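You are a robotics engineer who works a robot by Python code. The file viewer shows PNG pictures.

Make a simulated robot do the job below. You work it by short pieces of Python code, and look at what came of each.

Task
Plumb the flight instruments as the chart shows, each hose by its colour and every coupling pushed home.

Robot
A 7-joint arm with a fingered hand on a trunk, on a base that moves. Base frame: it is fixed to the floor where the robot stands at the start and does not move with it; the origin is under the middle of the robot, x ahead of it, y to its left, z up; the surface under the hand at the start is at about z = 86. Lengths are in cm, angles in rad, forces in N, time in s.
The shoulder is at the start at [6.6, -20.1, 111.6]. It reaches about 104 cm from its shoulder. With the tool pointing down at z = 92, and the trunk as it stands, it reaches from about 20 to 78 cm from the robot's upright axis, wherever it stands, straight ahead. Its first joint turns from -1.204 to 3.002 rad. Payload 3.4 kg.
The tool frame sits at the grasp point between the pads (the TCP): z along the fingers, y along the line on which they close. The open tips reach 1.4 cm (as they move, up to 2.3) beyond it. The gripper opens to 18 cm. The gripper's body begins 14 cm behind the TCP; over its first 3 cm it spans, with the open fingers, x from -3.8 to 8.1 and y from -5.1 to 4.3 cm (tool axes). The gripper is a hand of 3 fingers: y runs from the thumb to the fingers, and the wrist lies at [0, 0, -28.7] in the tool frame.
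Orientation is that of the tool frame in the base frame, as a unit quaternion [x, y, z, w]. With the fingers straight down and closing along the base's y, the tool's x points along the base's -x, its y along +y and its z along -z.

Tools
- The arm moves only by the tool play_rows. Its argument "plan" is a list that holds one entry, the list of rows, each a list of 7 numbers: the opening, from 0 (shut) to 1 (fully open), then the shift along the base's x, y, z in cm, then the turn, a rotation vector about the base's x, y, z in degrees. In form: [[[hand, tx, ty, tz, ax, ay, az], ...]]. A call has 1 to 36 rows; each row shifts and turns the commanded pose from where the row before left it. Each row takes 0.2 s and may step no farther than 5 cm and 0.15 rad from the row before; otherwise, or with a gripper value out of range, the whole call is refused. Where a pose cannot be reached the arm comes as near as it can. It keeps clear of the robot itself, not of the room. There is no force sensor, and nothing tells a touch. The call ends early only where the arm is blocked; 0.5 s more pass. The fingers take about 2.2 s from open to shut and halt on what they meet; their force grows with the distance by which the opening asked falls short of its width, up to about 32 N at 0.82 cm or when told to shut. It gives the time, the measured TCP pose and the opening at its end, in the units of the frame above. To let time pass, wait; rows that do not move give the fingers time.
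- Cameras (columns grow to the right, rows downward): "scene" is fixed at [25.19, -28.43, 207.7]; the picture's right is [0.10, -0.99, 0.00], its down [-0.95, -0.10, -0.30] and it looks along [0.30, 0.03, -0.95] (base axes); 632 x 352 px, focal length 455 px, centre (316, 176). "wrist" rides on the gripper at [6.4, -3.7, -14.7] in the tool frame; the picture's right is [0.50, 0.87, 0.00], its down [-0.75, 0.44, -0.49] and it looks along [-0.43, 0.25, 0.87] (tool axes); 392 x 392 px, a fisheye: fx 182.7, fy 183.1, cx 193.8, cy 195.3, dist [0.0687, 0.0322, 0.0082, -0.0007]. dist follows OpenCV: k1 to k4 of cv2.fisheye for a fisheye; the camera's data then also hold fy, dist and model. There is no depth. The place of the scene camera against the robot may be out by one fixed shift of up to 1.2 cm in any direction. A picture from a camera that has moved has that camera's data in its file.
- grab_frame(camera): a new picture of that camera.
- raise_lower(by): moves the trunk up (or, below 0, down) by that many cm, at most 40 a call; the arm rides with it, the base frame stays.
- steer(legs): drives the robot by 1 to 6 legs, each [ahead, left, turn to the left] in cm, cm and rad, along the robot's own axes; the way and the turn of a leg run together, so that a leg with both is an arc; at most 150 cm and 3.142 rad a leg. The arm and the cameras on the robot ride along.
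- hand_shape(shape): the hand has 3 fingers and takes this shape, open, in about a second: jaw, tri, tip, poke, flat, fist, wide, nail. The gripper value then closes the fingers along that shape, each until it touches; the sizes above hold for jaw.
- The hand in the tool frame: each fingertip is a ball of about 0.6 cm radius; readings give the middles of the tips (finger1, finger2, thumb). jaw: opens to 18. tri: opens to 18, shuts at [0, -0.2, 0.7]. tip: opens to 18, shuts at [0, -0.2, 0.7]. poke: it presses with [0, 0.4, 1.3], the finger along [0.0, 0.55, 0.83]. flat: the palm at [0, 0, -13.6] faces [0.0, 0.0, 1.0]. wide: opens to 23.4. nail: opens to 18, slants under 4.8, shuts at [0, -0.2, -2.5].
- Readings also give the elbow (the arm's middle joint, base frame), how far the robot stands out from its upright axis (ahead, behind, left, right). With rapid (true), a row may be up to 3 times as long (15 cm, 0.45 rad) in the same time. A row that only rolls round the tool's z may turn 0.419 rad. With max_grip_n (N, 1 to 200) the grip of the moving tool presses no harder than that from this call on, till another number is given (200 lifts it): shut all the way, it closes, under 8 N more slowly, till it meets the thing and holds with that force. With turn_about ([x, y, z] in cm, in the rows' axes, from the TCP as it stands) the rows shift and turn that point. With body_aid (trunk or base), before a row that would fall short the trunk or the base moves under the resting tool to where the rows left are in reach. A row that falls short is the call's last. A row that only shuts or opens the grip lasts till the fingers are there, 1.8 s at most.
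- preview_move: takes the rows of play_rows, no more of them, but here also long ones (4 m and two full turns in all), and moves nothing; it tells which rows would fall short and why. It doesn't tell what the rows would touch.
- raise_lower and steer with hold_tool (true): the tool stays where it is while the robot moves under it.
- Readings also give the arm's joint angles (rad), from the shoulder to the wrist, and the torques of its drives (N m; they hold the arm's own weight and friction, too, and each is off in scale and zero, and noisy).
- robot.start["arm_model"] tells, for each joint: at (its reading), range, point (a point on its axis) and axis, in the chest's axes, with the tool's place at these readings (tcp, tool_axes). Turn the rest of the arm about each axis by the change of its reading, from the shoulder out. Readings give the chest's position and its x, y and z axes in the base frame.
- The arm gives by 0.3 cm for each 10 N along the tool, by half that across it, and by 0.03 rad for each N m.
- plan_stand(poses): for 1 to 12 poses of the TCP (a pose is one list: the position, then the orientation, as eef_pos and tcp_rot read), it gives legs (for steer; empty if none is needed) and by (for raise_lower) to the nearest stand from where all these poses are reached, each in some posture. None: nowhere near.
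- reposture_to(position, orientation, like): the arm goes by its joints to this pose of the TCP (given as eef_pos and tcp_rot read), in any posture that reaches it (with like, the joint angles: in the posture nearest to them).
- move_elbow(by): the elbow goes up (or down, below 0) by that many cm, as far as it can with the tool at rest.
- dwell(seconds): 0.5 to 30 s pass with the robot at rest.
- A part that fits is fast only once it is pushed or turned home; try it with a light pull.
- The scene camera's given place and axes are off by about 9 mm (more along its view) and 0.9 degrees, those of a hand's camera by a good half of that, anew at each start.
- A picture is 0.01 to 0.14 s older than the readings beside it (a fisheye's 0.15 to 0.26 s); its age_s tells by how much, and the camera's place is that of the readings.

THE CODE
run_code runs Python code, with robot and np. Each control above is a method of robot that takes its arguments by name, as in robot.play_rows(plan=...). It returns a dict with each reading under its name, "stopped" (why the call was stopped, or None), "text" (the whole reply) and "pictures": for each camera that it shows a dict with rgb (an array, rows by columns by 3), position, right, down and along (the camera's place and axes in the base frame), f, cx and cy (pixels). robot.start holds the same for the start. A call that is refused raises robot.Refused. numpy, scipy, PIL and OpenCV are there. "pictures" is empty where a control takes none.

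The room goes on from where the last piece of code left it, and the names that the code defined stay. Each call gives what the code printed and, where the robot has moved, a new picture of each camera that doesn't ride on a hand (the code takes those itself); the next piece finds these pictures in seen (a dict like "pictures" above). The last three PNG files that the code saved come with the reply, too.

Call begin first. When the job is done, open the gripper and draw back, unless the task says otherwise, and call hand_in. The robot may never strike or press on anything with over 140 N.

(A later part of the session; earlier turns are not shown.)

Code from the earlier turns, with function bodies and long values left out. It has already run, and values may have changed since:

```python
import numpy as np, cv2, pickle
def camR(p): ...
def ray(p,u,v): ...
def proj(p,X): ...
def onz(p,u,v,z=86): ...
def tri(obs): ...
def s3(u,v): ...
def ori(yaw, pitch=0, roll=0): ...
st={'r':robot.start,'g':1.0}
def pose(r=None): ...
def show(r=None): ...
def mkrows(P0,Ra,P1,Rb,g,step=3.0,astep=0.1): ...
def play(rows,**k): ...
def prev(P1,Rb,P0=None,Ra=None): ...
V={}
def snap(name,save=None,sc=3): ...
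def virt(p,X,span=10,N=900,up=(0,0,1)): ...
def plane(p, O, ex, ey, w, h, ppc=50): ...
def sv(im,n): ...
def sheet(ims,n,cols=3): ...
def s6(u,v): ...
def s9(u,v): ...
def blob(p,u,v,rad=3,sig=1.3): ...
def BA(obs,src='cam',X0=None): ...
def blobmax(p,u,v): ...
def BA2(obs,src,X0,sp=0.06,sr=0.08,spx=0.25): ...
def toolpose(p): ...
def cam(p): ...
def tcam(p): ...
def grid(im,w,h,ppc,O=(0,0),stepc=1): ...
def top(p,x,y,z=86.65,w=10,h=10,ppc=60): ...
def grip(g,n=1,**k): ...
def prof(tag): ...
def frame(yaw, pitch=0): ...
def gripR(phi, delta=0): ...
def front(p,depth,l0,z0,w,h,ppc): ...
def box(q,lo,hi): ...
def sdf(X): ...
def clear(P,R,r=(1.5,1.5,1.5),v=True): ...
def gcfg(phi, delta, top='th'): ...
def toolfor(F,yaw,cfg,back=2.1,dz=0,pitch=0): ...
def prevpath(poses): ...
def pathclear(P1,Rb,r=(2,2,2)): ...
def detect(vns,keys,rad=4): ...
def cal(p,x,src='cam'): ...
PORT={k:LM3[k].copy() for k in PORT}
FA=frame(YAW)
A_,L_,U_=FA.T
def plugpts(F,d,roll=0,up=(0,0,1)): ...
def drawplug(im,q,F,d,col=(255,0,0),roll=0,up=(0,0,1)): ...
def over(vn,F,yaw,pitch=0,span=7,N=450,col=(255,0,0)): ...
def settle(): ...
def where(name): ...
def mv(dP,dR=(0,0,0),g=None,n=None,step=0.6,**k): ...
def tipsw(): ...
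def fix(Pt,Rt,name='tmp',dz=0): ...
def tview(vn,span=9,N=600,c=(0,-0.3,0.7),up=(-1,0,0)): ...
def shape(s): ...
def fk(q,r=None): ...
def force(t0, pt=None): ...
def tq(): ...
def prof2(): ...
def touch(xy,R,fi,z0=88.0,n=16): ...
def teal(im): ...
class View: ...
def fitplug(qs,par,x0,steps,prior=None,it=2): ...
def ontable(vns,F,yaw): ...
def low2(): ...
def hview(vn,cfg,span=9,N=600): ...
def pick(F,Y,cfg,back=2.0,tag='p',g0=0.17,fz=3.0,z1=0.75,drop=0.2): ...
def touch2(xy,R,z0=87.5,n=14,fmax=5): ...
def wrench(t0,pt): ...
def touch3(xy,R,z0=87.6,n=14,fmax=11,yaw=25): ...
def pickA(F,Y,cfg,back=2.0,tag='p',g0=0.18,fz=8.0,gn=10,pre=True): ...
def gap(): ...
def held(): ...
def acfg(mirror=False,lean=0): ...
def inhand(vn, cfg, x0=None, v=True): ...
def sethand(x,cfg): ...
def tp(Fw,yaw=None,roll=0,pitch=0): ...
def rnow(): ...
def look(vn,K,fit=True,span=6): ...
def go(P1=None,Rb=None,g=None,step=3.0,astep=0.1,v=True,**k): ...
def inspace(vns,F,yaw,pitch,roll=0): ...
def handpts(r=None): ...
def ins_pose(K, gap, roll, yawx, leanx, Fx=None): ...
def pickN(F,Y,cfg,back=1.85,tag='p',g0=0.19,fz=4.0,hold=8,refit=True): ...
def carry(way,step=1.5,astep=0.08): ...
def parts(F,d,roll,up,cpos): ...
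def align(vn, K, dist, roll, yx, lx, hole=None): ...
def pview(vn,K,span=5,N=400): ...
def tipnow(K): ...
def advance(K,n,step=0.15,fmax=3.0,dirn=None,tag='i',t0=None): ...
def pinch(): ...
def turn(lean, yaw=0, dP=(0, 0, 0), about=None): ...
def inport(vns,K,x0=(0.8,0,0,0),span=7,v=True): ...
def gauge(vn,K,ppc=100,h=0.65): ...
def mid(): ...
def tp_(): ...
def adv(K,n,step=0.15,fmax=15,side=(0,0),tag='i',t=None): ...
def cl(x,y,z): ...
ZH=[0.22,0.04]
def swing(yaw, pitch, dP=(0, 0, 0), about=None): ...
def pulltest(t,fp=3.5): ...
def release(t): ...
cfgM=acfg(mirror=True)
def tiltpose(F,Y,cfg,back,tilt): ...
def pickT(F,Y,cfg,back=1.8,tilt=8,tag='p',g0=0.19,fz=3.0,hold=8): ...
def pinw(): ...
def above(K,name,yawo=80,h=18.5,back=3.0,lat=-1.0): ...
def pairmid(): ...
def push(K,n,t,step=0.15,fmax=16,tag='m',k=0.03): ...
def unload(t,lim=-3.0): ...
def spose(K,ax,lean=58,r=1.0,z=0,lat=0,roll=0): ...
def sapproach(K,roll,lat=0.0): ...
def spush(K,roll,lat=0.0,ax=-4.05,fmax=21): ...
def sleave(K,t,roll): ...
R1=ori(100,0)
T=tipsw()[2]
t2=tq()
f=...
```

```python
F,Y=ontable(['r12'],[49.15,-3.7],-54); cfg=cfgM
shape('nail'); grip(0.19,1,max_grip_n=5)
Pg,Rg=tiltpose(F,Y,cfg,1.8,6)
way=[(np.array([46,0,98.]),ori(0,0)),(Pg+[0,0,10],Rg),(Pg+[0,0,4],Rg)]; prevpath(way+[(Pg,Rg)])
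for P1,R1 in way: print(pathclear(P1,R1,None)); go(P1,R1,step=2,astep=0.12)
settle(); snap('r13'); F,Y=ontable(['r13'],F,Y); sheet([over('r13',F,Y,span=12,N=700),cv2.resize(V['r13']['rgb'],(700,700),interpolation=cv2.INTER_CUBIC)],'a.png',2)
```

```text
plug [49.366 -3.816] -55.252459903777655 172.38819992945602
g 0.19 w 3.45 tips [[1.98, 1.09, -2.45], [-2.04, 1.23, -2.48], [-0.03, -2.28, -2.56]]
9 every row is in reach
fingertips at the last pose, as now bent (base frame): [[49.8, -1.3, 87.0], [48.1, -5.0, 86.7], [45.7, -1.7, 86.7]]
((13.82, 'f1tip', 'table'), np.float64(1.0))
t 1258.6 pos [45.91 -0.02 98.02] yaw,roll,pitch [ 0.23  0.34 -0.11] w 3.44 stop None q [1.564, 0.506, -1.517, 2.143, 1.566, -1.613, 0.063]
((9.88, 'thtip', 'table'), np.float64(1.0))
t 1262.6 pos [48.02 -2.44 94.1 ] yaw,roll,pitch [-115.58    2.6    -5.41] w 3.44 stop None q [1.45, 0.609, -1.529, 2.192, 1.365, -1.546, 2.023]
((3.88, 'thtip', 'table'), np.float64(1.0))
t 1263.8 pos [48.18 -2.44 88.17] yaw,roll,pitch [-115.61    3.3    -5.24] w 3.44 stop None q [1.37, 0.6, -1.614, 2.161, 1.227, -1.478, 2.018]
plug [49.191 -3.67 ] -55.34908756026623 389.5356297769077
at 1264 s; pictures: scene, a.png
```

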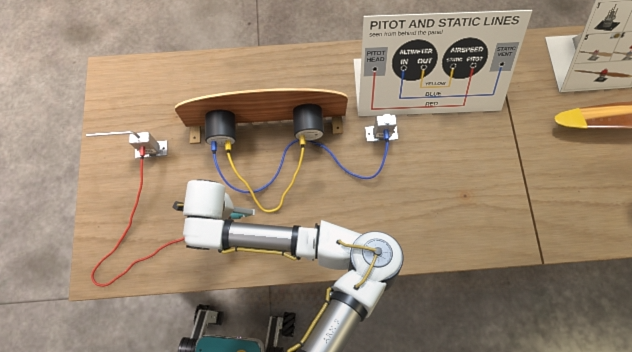

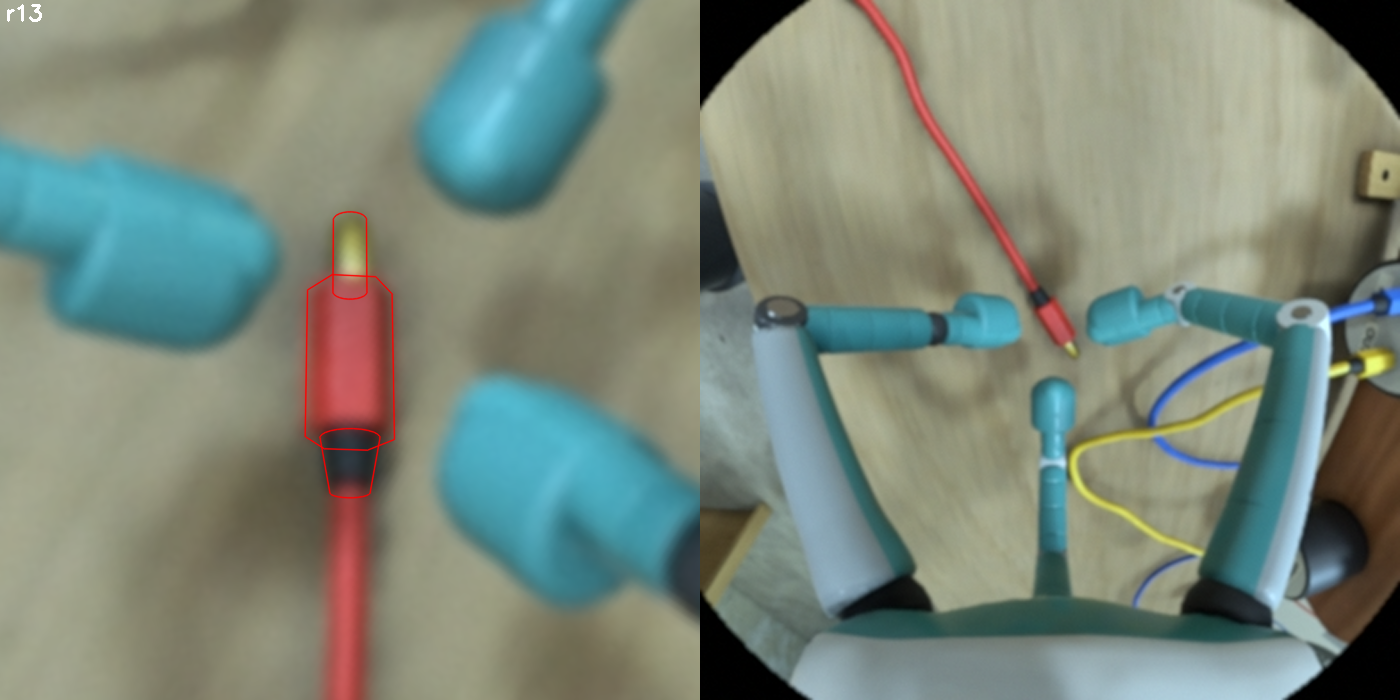

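```python
ZH[:]=[0.18,0.08]
pickT(F,Y,cfg,back=1.8,tilt=6,fz=3.5); st['r']=robot.dwell(seconds=2.5); snap('p4'); print(st['r']['grip_width'],st['r']['fingertips'])
x,Fh,dh,im=inhand('p4',cfg,[1.95,0.2,0.25,0.5,0.1,-1.5]); sv(im,'b.png')
```

```text
[(11.85, 'f1', 'alt'), (15.67, 'f1tip', 'alt'), (16.65, 'palm', 'alt')]
g 0.19 w 3.44 tips [[1.98, 1.09, -2.45], [-2.04, 1.23, -2.48], [0.03, -2.38, -2.46]]
fix [ 0.155  0.031 -0.072] [ 0.003 -0.255 -0.301]
plug [49.305 -3.767] -55.61360246667553 381.391716834805
shift [ 0.114 -0.098  0.   ] -0.2645149064093033
4 [-1.326  0.707  5.644] [87.052 86.727 86.734]
g 0 w 1.51 tips [[1.28, 0.85, -2.52], [-1.1, 0.51, -2.56], [0.02, -1.2, -2.55]]
g 0 w 1.55 tips [[1.36, 0.84, -2.47], [-1.1, 0.51, -2.56], [0.02, -1.2, -2.76]]
[1.641 0.688 1.22 ] [[-1.747  1.171  0.103]
 [-0.806 -1.123 -0.044]
 [-2.847 -1.027  0.162]]
g 0 w 1.37 tips [[1.24, 0.84, -2.58], [-0.81, 0.27, -2.72], [-0.01, -1.12, -2.65]]
1.32 [[1.24, 0.84, -2.58], [-0.81, 0.27, -2.72], [-0.01, -1.0, -2.69]]
p4 F [2.011 0.259 0.247] yaw,pitch,roll [  5.196   1.329 -19.536] cost 686.9 mid [-0.002  0.028  0.143]
at 1277 s; pictures: scene, a.png, b.png
```

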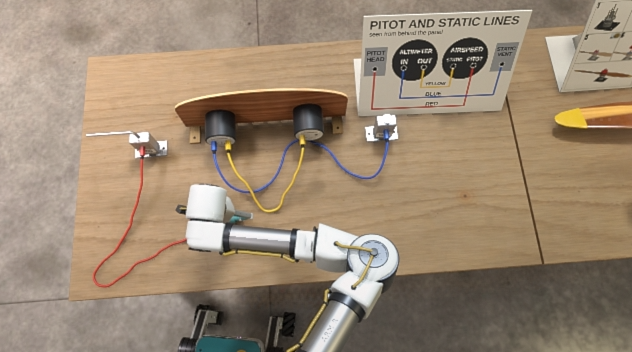

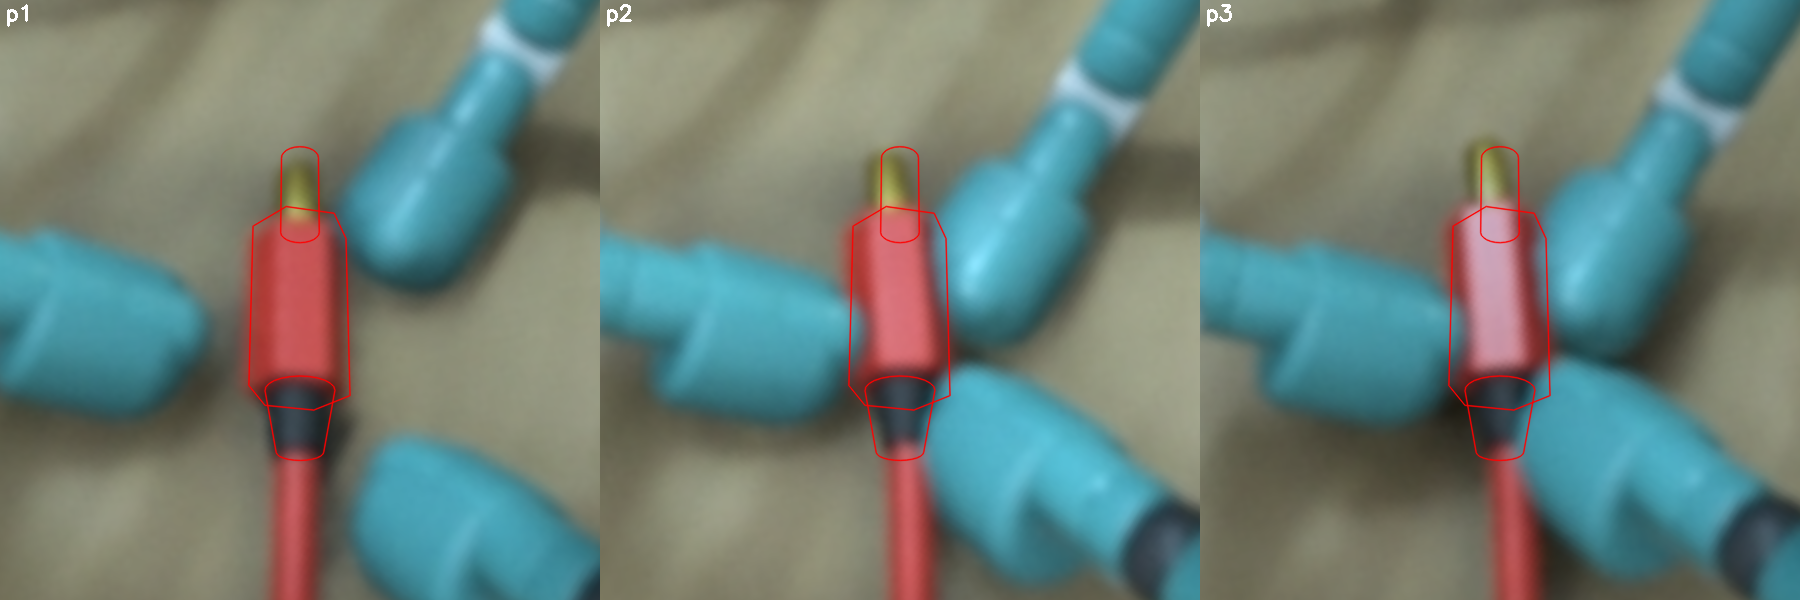

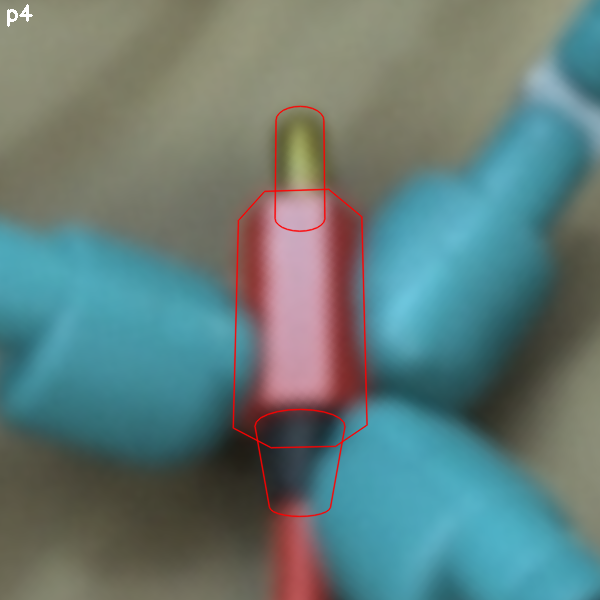

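```python
sethand(x,cfg); K='PIT'; ROLL=-30
wayA=[tp([48,-5,91],-58,-6),tp([46,-14,93],-70,-6),tp([47.5,-25,93],-60,-6),tp([53,-31,93],-30,-10)]
wayB=[tp([60,-29.5,93.3],-5,-20),tp(PORT[K]-A_*5+U_*0.3,None,ROLL)]
prevpath(wayA+wayB+[ins_pose(K,1,ROLL,-2,5),ins_pose(K,0.3,ROLL,0,28)])
for P1,R1 in wayB+[ins_pose(K,1,ROLL,-2,5),ins_pose(K,0.3,ROLL,0,28)]: print(clear(P1,R1,None,False)[:3],[c for c in clear(P1,R1,None,False) if c[2] in('vent','chart')][:2])
carry(wayA,step=1.2); snap('p5'); x,Fh,dh,im=inhand('p5',cfg,x); sethand(x,cfg); sheet([im,cv2.resize(V['p5']['rgb'],(600,600),interpolation=cv2.INTER_CUBIC)],'a.png',2)
```

```text
8 every row is in reach
fingertips at the last pose, as now bent (base frame): [[69.4, -24.3, 93.6], [70.1, -26.3, 92.8], [68.6, -26.0, 92.3]]
[(6.28, 'f2tip', 'table'), (6.35, 'thtip', 'table'), (6.88, 'f1tip', 'table')] [(10.86, 'f2', 'vent'), (15.05, 'palm', 'vent')]
[(3.21, 'f2', 'asi'), (4.09, 'f2tip', 'asi'), (5.34, 'f1tip', 'asi')] [(7.85, 'wrist', 'chart'), (8.59, 'palm', 'vent')]
[(0.55, 'f2tip', 'asi'), (0.74, 'f2', 'asi'), (1.3, 'f1tip', 'asi')] [(6.11, 'wrist', 'chart'), (6.23, 'f2', 'chart')]
[(0.23, 'f2tip', 'asi'), (0.97, 'f1tip', 'asi'), (1.24, 'f2', 'asi')] [(7.46, 'f2', 'vent'), (7.65, 'f2', 'chart')]
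1.32 [[1.24, 0.84, -2.58], [-0.88, 0.2, -2.69], [-0.01, -1.0, -2.69]]
1.32 [[1.24, 0.84, -2.58], [-0.88, 0.2, -2.69], [-0.01, -1.0, -2.69]]
1.32 [[1.24, 0.84, -2.58], [-0.88, 0.2, -2.69], [-0.01, -1.0, -2.69]]
1.27 [[1.24, 0.84, -2.58], [-0.88, 0.2, -2.69], [-0.01, -1.0, -2.69]]
p5 F [2.05  0.219 0.31 ] yaw,pitch,roll [  4.892   3.515 -19.425] cost 746.5 mid [-0.008  0.004  0.135]
at 1285 s; pictures: scene, a.png
```

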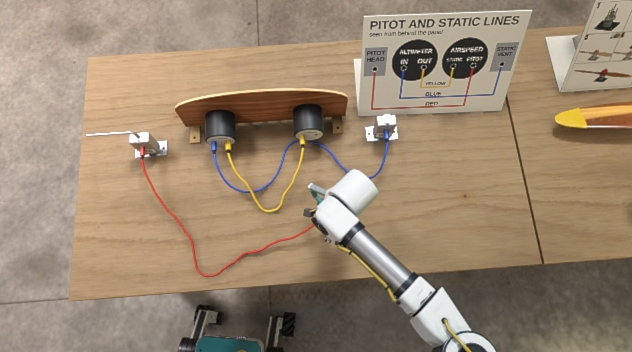

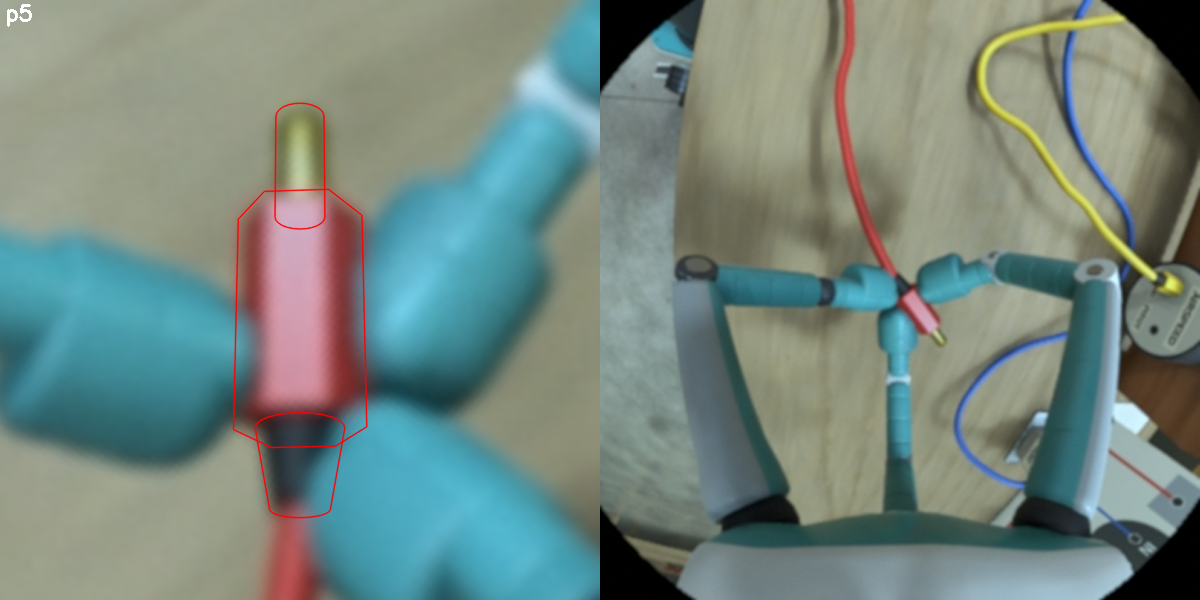

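```python
wayB=[tp([60,-29.5,93.3],-5,-20),tp(PORT[K]-A_*5+U_*0.3,None,ROLL)]; carry(wayB,step=1.0)
rel,dw,hole,im=look('s0',K,span=9); sv(im,'b.png'); sv(cv2.resize(V['s0']['rgb'],None,fx=2,fy=2,interpolation=cv2.INTER_CUBIC),'a.png'); show()
```

```text
1.27 [[1.25, 0.75, -2.46], [-0.88, 0.2, -2.69], [-0.01, -1.0, -2.69]]
1.27 [[1.25, 0.75, -2.46], [-0.88, 0.2, -2.69], [-0.01, -1.0, -2.69]]
s0 F [2.116 0.205 0.379] yaw,pitch,roll [  4.983   7.263 -18.904] cost 790.7 mid [-0.05  -0.014  0.075]
tip rel [-3.459  0.044  0.39 ] yaw,pitch [-1.68   3.282] hole seen at [-0.    -0.008  0.168] w 1.27
t 1289.5 pos [ 64.62 -25.19  90.65] yaw,roll,pitch [-56.55   9.25 -28.5 ] w 1.27 stop None q [1.374, 0.764, -1.363, 1.197, 1.915, -1.497, -0.23]
at 1290 s; pictures: scene, b.png, a.png
```

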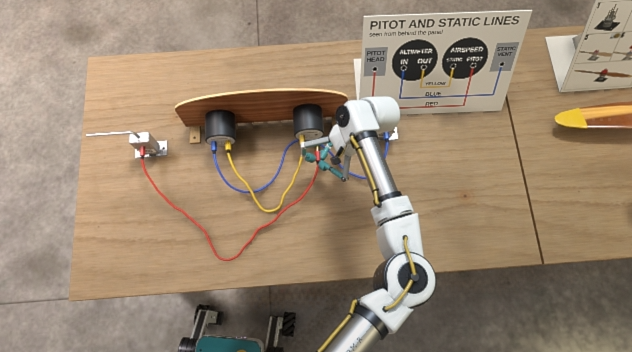

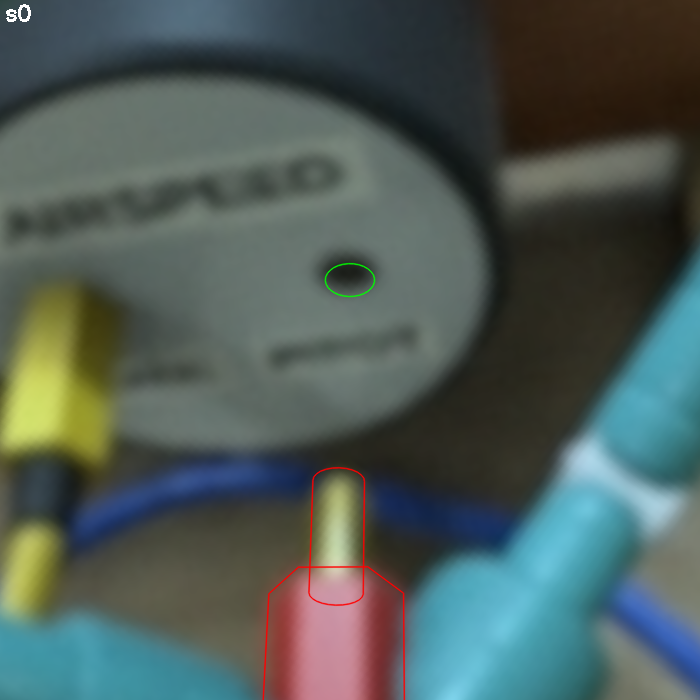

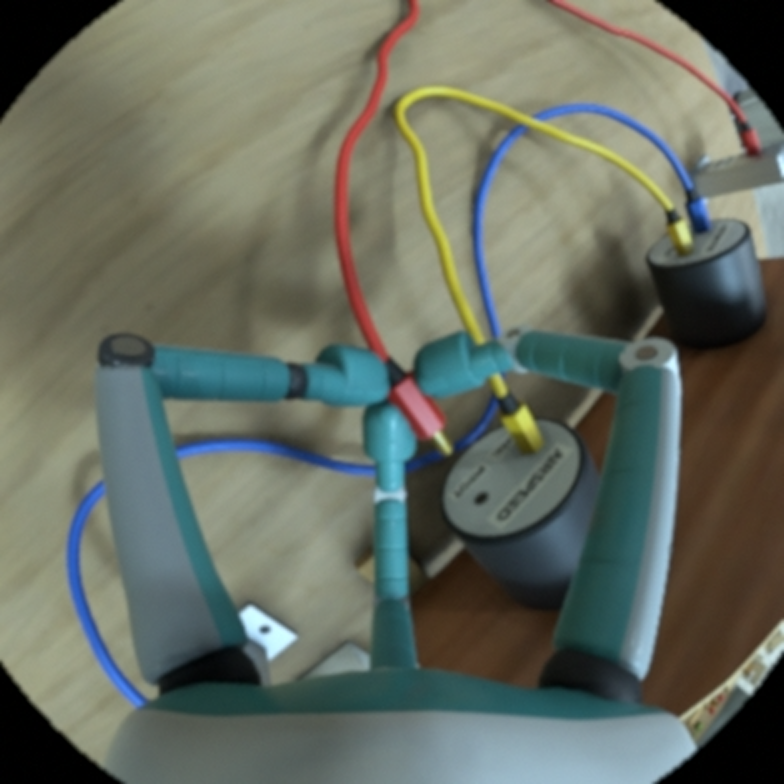

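```python
for yx,lx in ((0,0),(-2,5),(-3,8)):
    P1,R1=ins_pose(K,1.1,ROLL,yx,lx); c=clear(P1,R1,None,False); print(yx,lx,c[:3],[k for k in c if k[2]=='chart'][:1])
align('s0',K,0.8,ROLL,-2,6,hole)
rel,dw,hole,im2=look('s2',K,span=6); sheet([im2,gauge('s2',K)],'a.png',2); show()
```

```text
0 0 [(0.32, 'f2tip', 'asi'), (0.35, 'f2', 'asi'), (1.52, 'wrist', 'chart')] [(1.52, 'wrist', 'chart')]
-2 5 [(0.59, 'f2tip', 'asi'), (0.65, 'f2', 'asi'), (1.56, 'f1tip', 'asi')] [(3.73, 'wrist', 'chart')]
-3 8 [(0.75, 'f2tip', 'asi'), (0.82, 'f2', 'asi'), (1.54, 'f1tip', 'asi')] [(5.06, 'wrist', 'chart')]
move [ 2.761  0.167 -0.325] [ 0.571 -0.851 -3.029]
s2 F [2.114 0.225 0.388] yaw,pitch,roll [  4.649   7.81  -17.767] cost 773.7 mid [-0.05  -0.014  0.075]
tip rel [-0.926 -0.128  0.152] yaw,pitch [-5.074  4.44 ] hole seen at [-0.     0.036 -0.078] w 1.27
t 1292.4 pos [ 67.15 -24.71  90.35] yaw,roll,pitch [-59.33  10.26 -28.34] w 1.27 stop None q [1.398, 0.707, -1.384, 1.091, 1.925, -1.473, -0.241]
at 1292 s; pictures: scene, a.png
```

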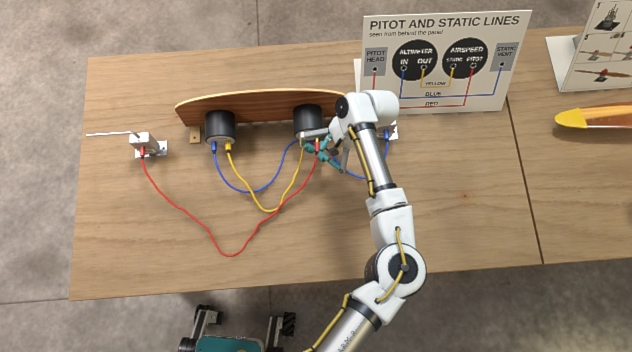

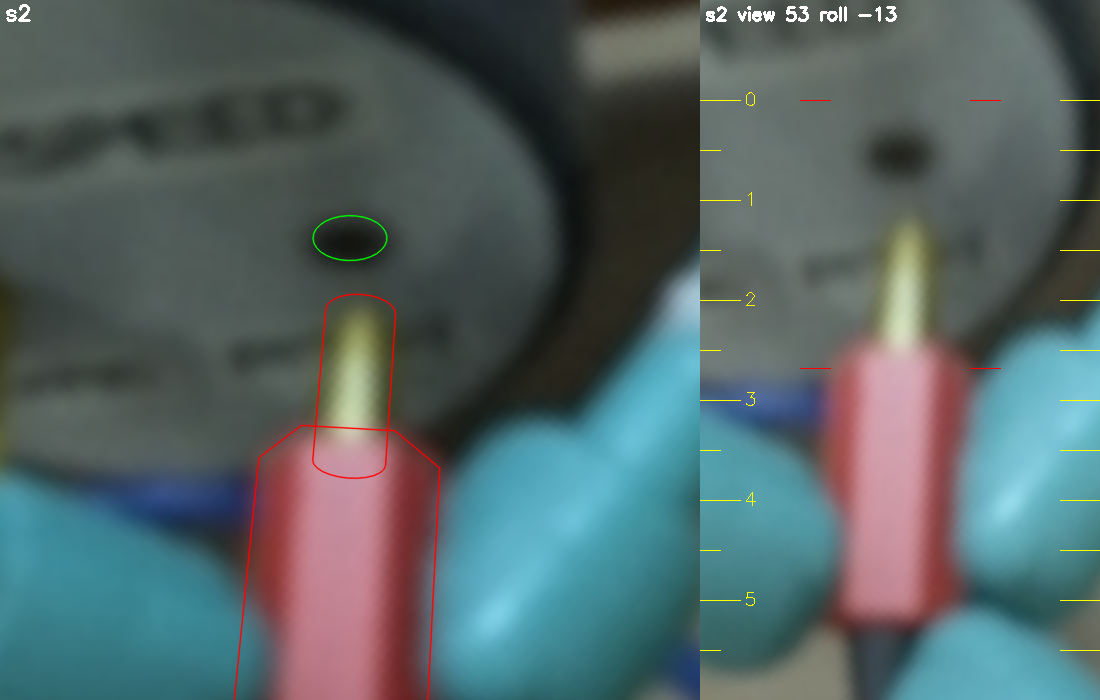

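```python
mv(L_*0.14-U_*0.16+A_*0.45); settle(); t0=tq()
advance(K,9,step=0.15,fmax=2.0,t0=t0); print(tp_()); P,R=pose(); clear(P,R,None)
```

```text
0 tip [-0.322  0.029 -0.006] f [-0.096 -0.057 -0.256] 1.27
1 tip [-0.089  0.264  0.014] f [ 0.03   0.508 -0.869] 1.27
2 tip [0.035 0.04  0.114] f [ 0.056  0.189 -0.599] 1.26
3 tip [ 0.341  0.11  -0.036] f [-0.181  0.059  0.035] 1.26
4 tip [0.352 0.021 0.115] f [-0.728  0.341 -1.01 ] 1.26
5 tip [0.447 0.106 0.088] f [-1.949  0.161 -0.985] 1.26
6 tip [0.59  0.052 0.118] f [-4.102 -0.083 -0.815] 1.27
[[-2.84, 1.13, 0.21], [-2.55, -0.83, -0.68], [-3.99, -0.54, -0.54]]
[(0.26, 'f2tip', 'asi'), (0.31, 'f2', 'asi'), (1.31, 'f1tip', 'asi'), (1.72, 'f1', 'asi'), (3.06, 'f2', 'panel'), (3.36, 'thtip', 'asi')]
at 1298 s; pictures: scene, a.png
```

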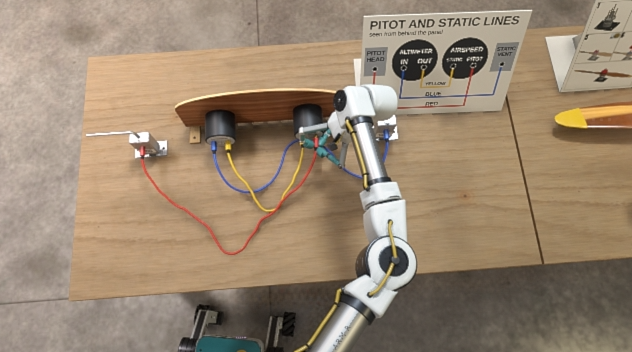

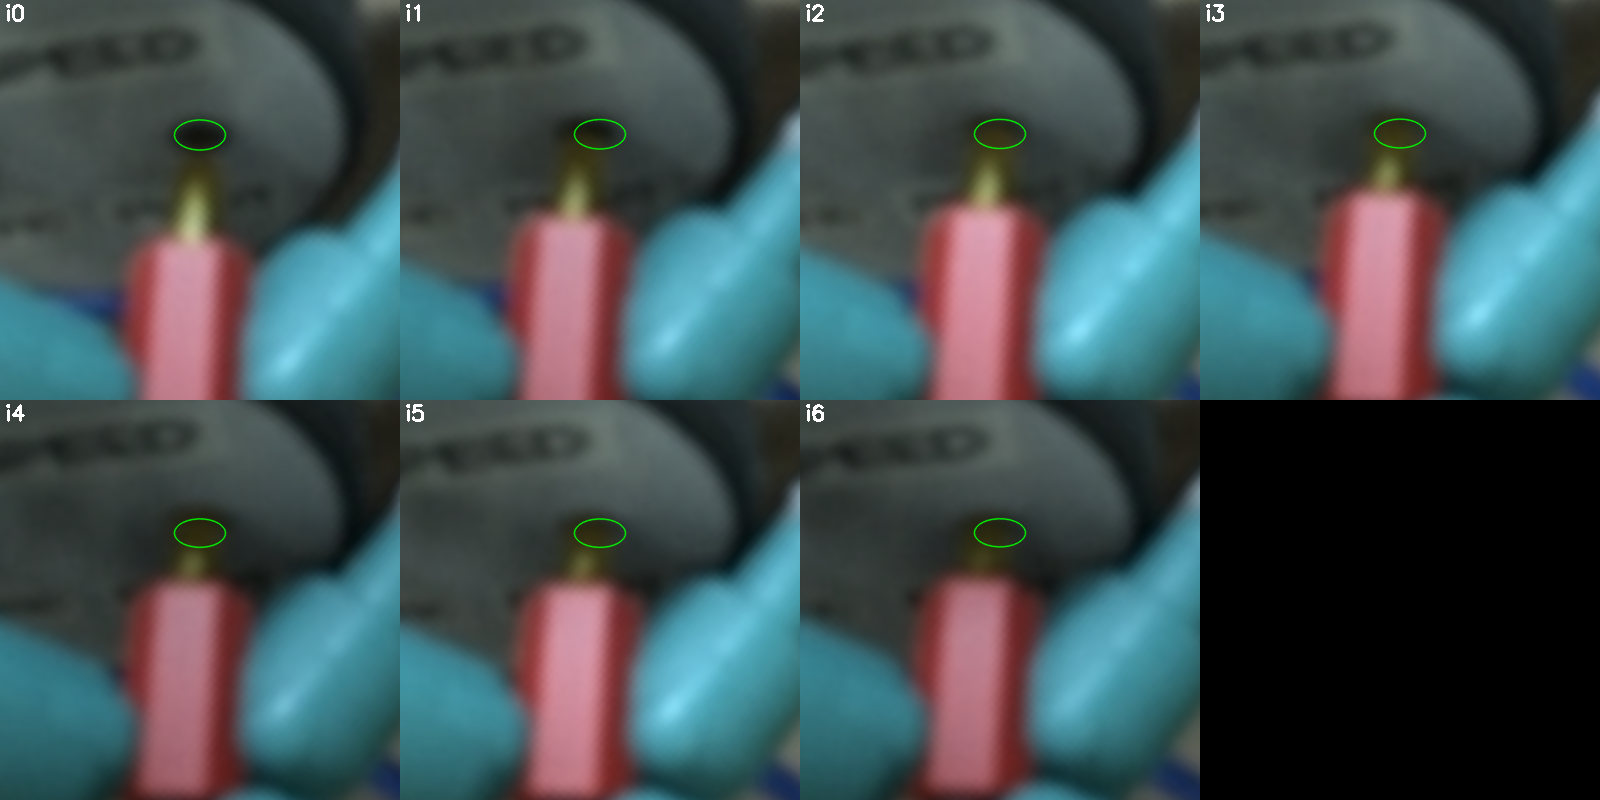

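```python
ims=[gauge('i6',K)]
for i in range(4):
    turn(6,0,dP=FA@[0.02,-0.04,0.03],about=mid()); print(FA.T@force(t0),tp_(),st['r']['grip_width']); snap('l%d'%i); ims.append(gauge('l%d'%i,K))
sheet([ims[0]]+ims[2:],'a.png',4); show(); P,R=pose(); clear(P,R,None)
```

```text
[-3.01   0.639 -0.872] [[-2.83, 1.12, 0.14], [-2.57, -0.85, -0.71], [-3.99, -0.48, -0.71]] 1.27
[-3.412  0.937 -0.565] [[-2.76, 1.37, 0.24], [-2.57, -0.88, -0.54], [-3.83, -0.33, -0.63]] 1.26
[-4.883  1.063  1.005] [[-2.72, 1.37, 0.33], [-2.58, -0.9, -0.4], [-3.94, -0.43, -0.45]] 1.26
[-4.08   1.925  0.8  ] [[-2.77, 1.35, 0.16], [-2.74, -0.79, -0.51], [-4.01, -0.39, -0.72]] 1.25
t 1302.2 pos [ 69.63 -24.32  90.47] yaw,roll,pitch [-68.62  29.14 -19.69] w 1.25 stop None q [1.3, 0.969, -1.403, 1.59, 1.667, -0.948, 0.056]
[(1.02, 'f2tip', 'asi'), (1.35, 'f2', 'asi'), (1.52, 'f1tip', 'asi'), (2.58, 'f1', 'asi'), (3.39, 'thtip', 'asi'), (5.47, 'thtip', 'table')]
at 1302 s; pictures: scene, a.png
```

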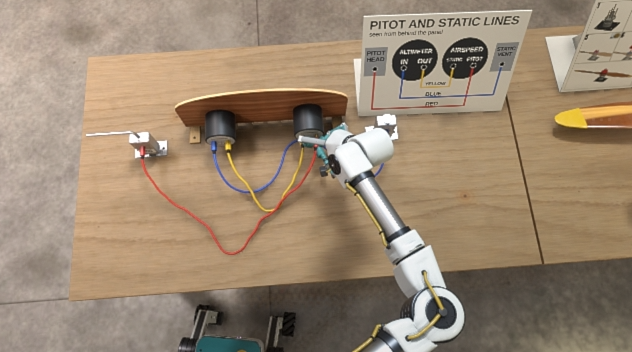

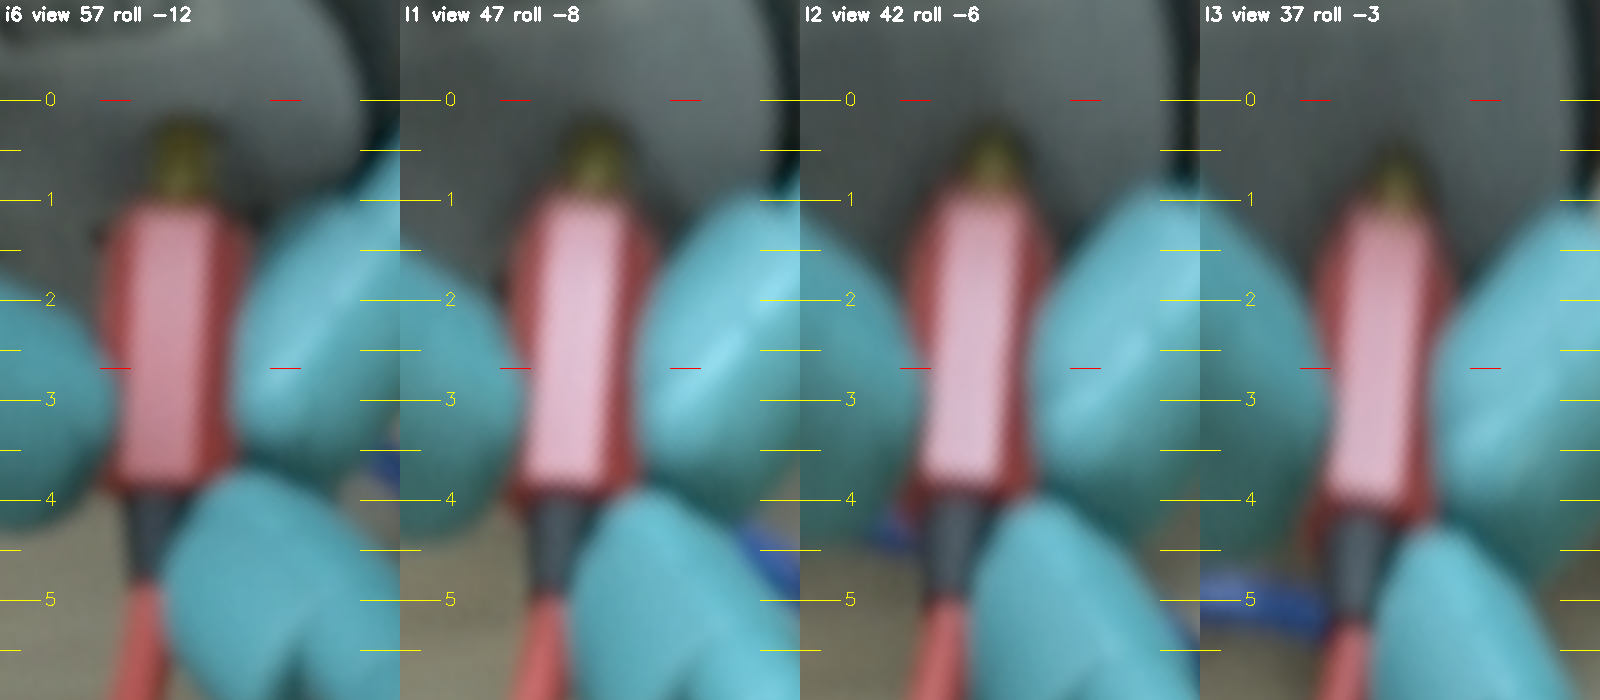

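```python
swing(5.5,-3,dP=L_*0.03); print(FA.T@force(t0),tp_()); snap('l4'); grip(0,1,max_grip_n=14); print(FA.T@force(t0),tp_())
adv(K,7,step=0.15,fmax=9,tag='m',t=t0); P,R=pose(); clear(P,R,None); sv(gauge('l4',K),'b.png')
```

```text
[-3.619  1.118  0.571] [[-2.76, 0.9, 0.45], [-2.56, -1.24, -0.22], [-3.88, -0.96, -0.37]]
g 0 w 1.08 tips [[1.35, 0.78, -2.39], [-0.83, 0.01, -2.75], [0.06, -0.79, -2.83]]
[-4.375  1.065  0.792] [[-2.81, 0.91, 0.46], [-2.66, -1.31, -0.26], [-3.74, -0.79, -0.28]]
0 [[-2.62, 1.1, 0.51], [-2.58, -0.98, -0.24], [-3.46, -0.69, -0.32]] f [-3.492  1.172  0.254] 1.02
1 [[-2.59, 1.1, 0.53], [-2.55, -0.98, -0.22], [-3.43, -0.69, -0.3]] f [-4.795  1.108  1.498] 1.02
2 [[-2.58, 1.01, 0.52], [-2.52, -1.19, -0.15], [-3.41, -0.78, -0.31]] f [-5.968  0.83   0.263] 1.02
3 [[-2.55, 0.95, 0.46], [-2.47, -1.16, -0.1], [-3.42, -0.74, -0.28]] f [-7.374  0.596  0.607] 1.03
4 [[-2.21, 0.9, 0.36], [-2.27, -1.25, -0.32], [-3.09, -0.79, -0.38]] f [-8.988  0.2   -0.117] 1.06
5 [[-2.29, 0.93, 0.36], [-2.35, -1.22, -0.32], [-3.17, -0.76, -0.39]] f [-10.381  -0.021   0.213] 1.07
[(0.52, 'f2tip', 'asi'), (1.03, 'f1tip', 'asi'), (1.08, 'f2', 'asi'), (2.06, 'f1', 'asi'), (2.55, 'thtip', 'asi'), (4.44, 'f2', 'panel')]
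at 1307 s; pictures: scene, a.png, b.png
```

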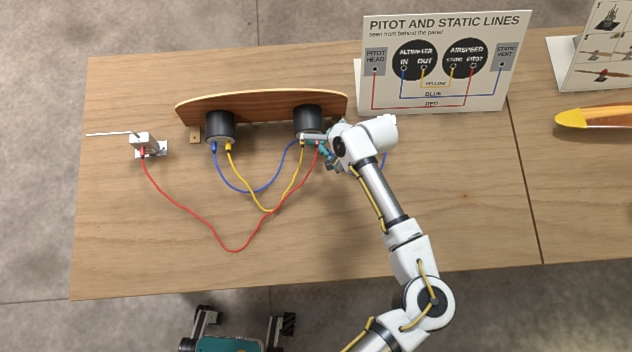

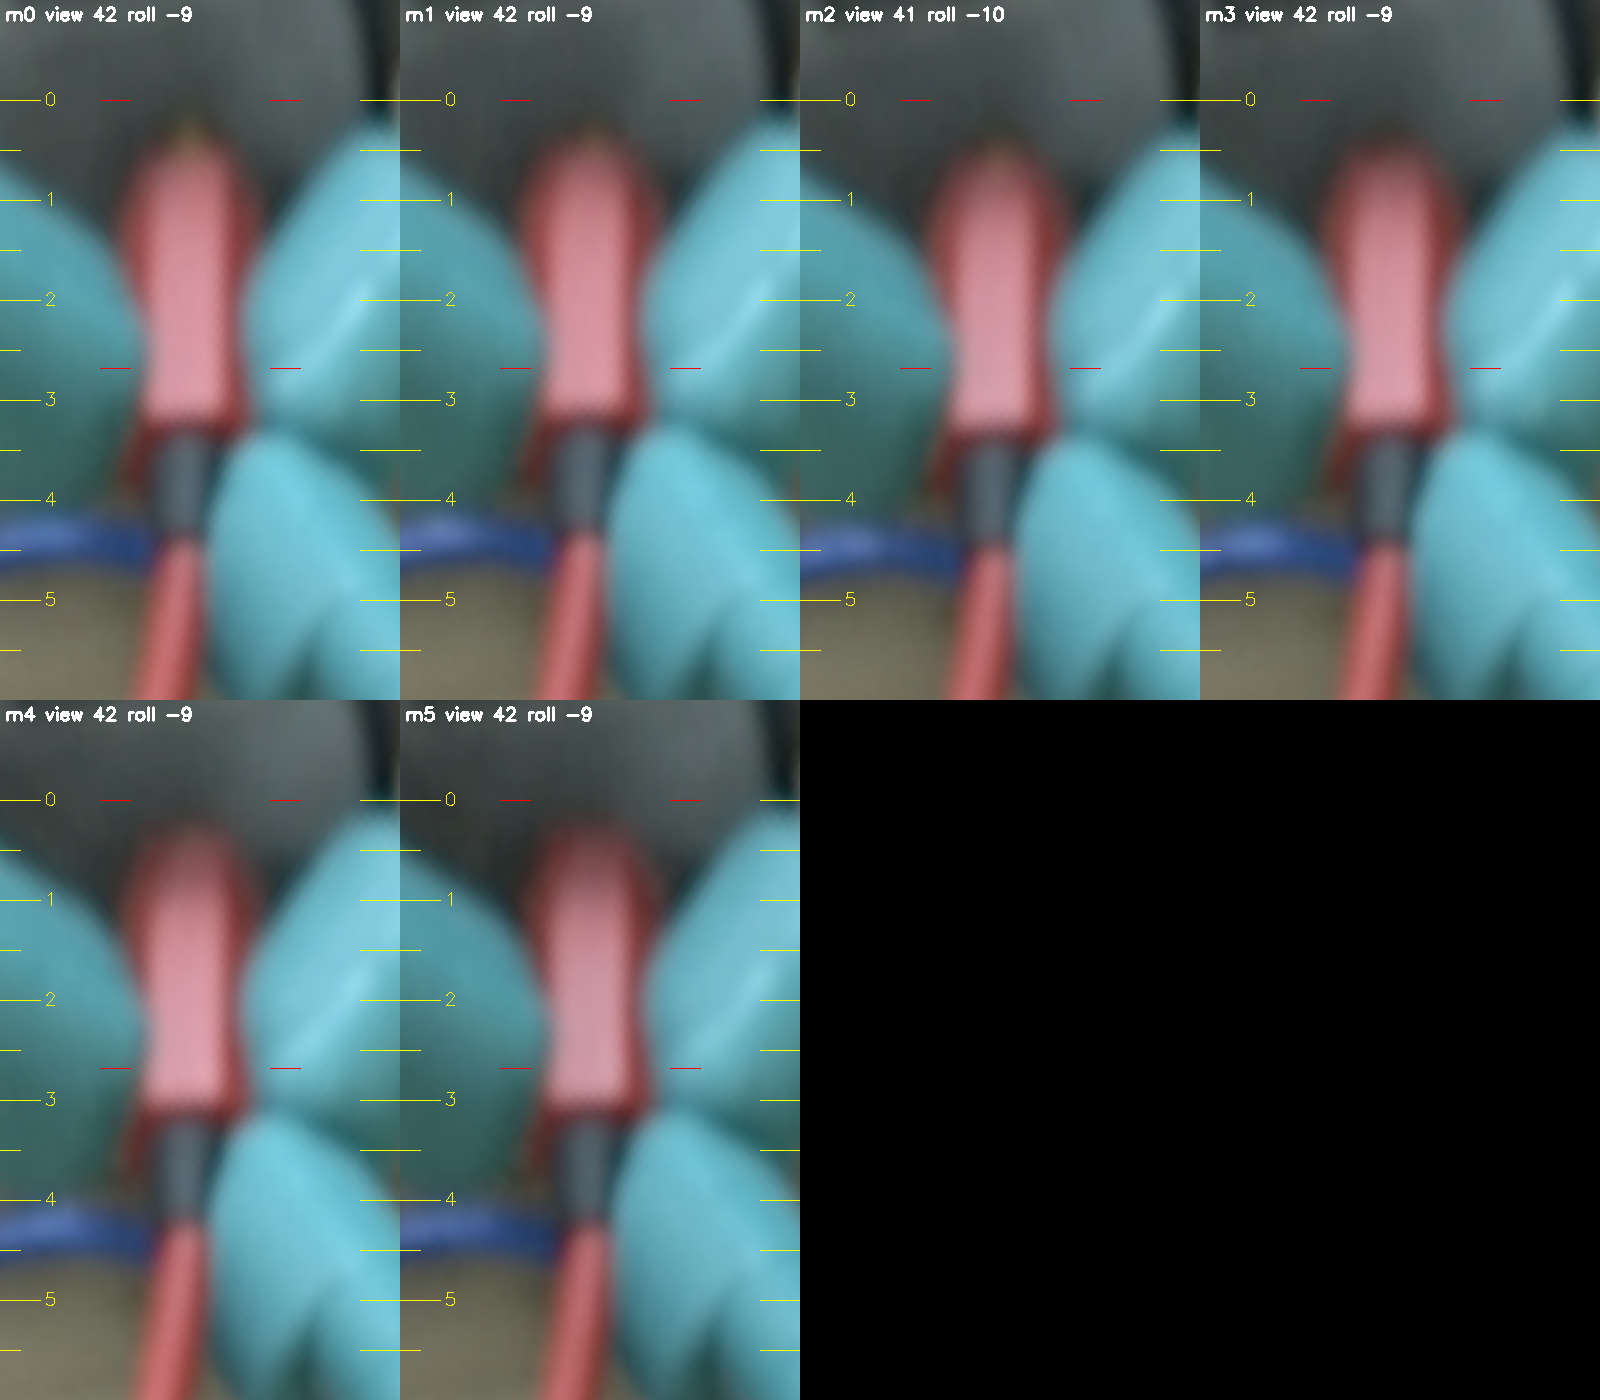

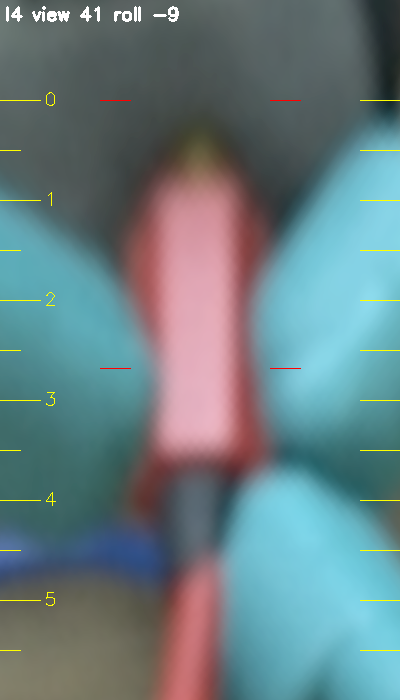

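```python
grip(0,1,max_grip_n=18); push(K,7,t0,fmax=18,tag='n'); P,R=pose(); clear(P,R,None)
```

```text
g 0 w 1.07 tips [[1.36, 0.64, -2.37], [-0.6, -0.2, -2.82], [-0.03, -0.87, -2.78]]
0 [[-1.95, 1.06, 0.43], [-2.08, -1.06, -0.18], [-2.88, -0.73, -0.34]] f [-7.896  0.129  0.152]
1 [[-1.83, 1.04, 0.36], [-1.96, -1.08, -0.25], [-2.76, -0.75, -0.41]] f [-9.098 -0.119  0.432]
2 [[-1.81, 1.02, 0.36], [-1.94, -1.1, -0.25], [-2.74, -0.77, -0.41]] f [-9.849 -0.209  0.663]
3 [[-1.84, 0.97, 0.48], [-1.86, -1.09, -0.21], [-2.66, -0.76, -0.37]] f [-13.052   0.135   0.169]
4 [[-1.79, 0.97, 0.48], [-1.89, -1.09, -0.32], [-2.77, -0.83, -0.38]] f [-13.289   0.37   -0.74 ]
5 [[-1.87, 0.81, 0.5], [-1.77, -1.22, -0.26], [-2.65, -0.96, -0.32]] f [-15.01   -0.381  -0.321]
6 [[-1.88, 1.02, 0.27], [-1.72, -1.08, -0.38], [-2.57, -0.86, -0.47]] f [-14.744  -0.867   1.287]
[(-0.11, 'f2tip', 'asi'), (0.57, 'f1tip', 'asi'), (0.81, 'f2', 'asi'), (1.53, 'f1', 'asi'), (1.95, 'thtip', 'asi'), (3.78, 'f2', 'panel')]
at 1312 s; pictures: scene, a.png
```

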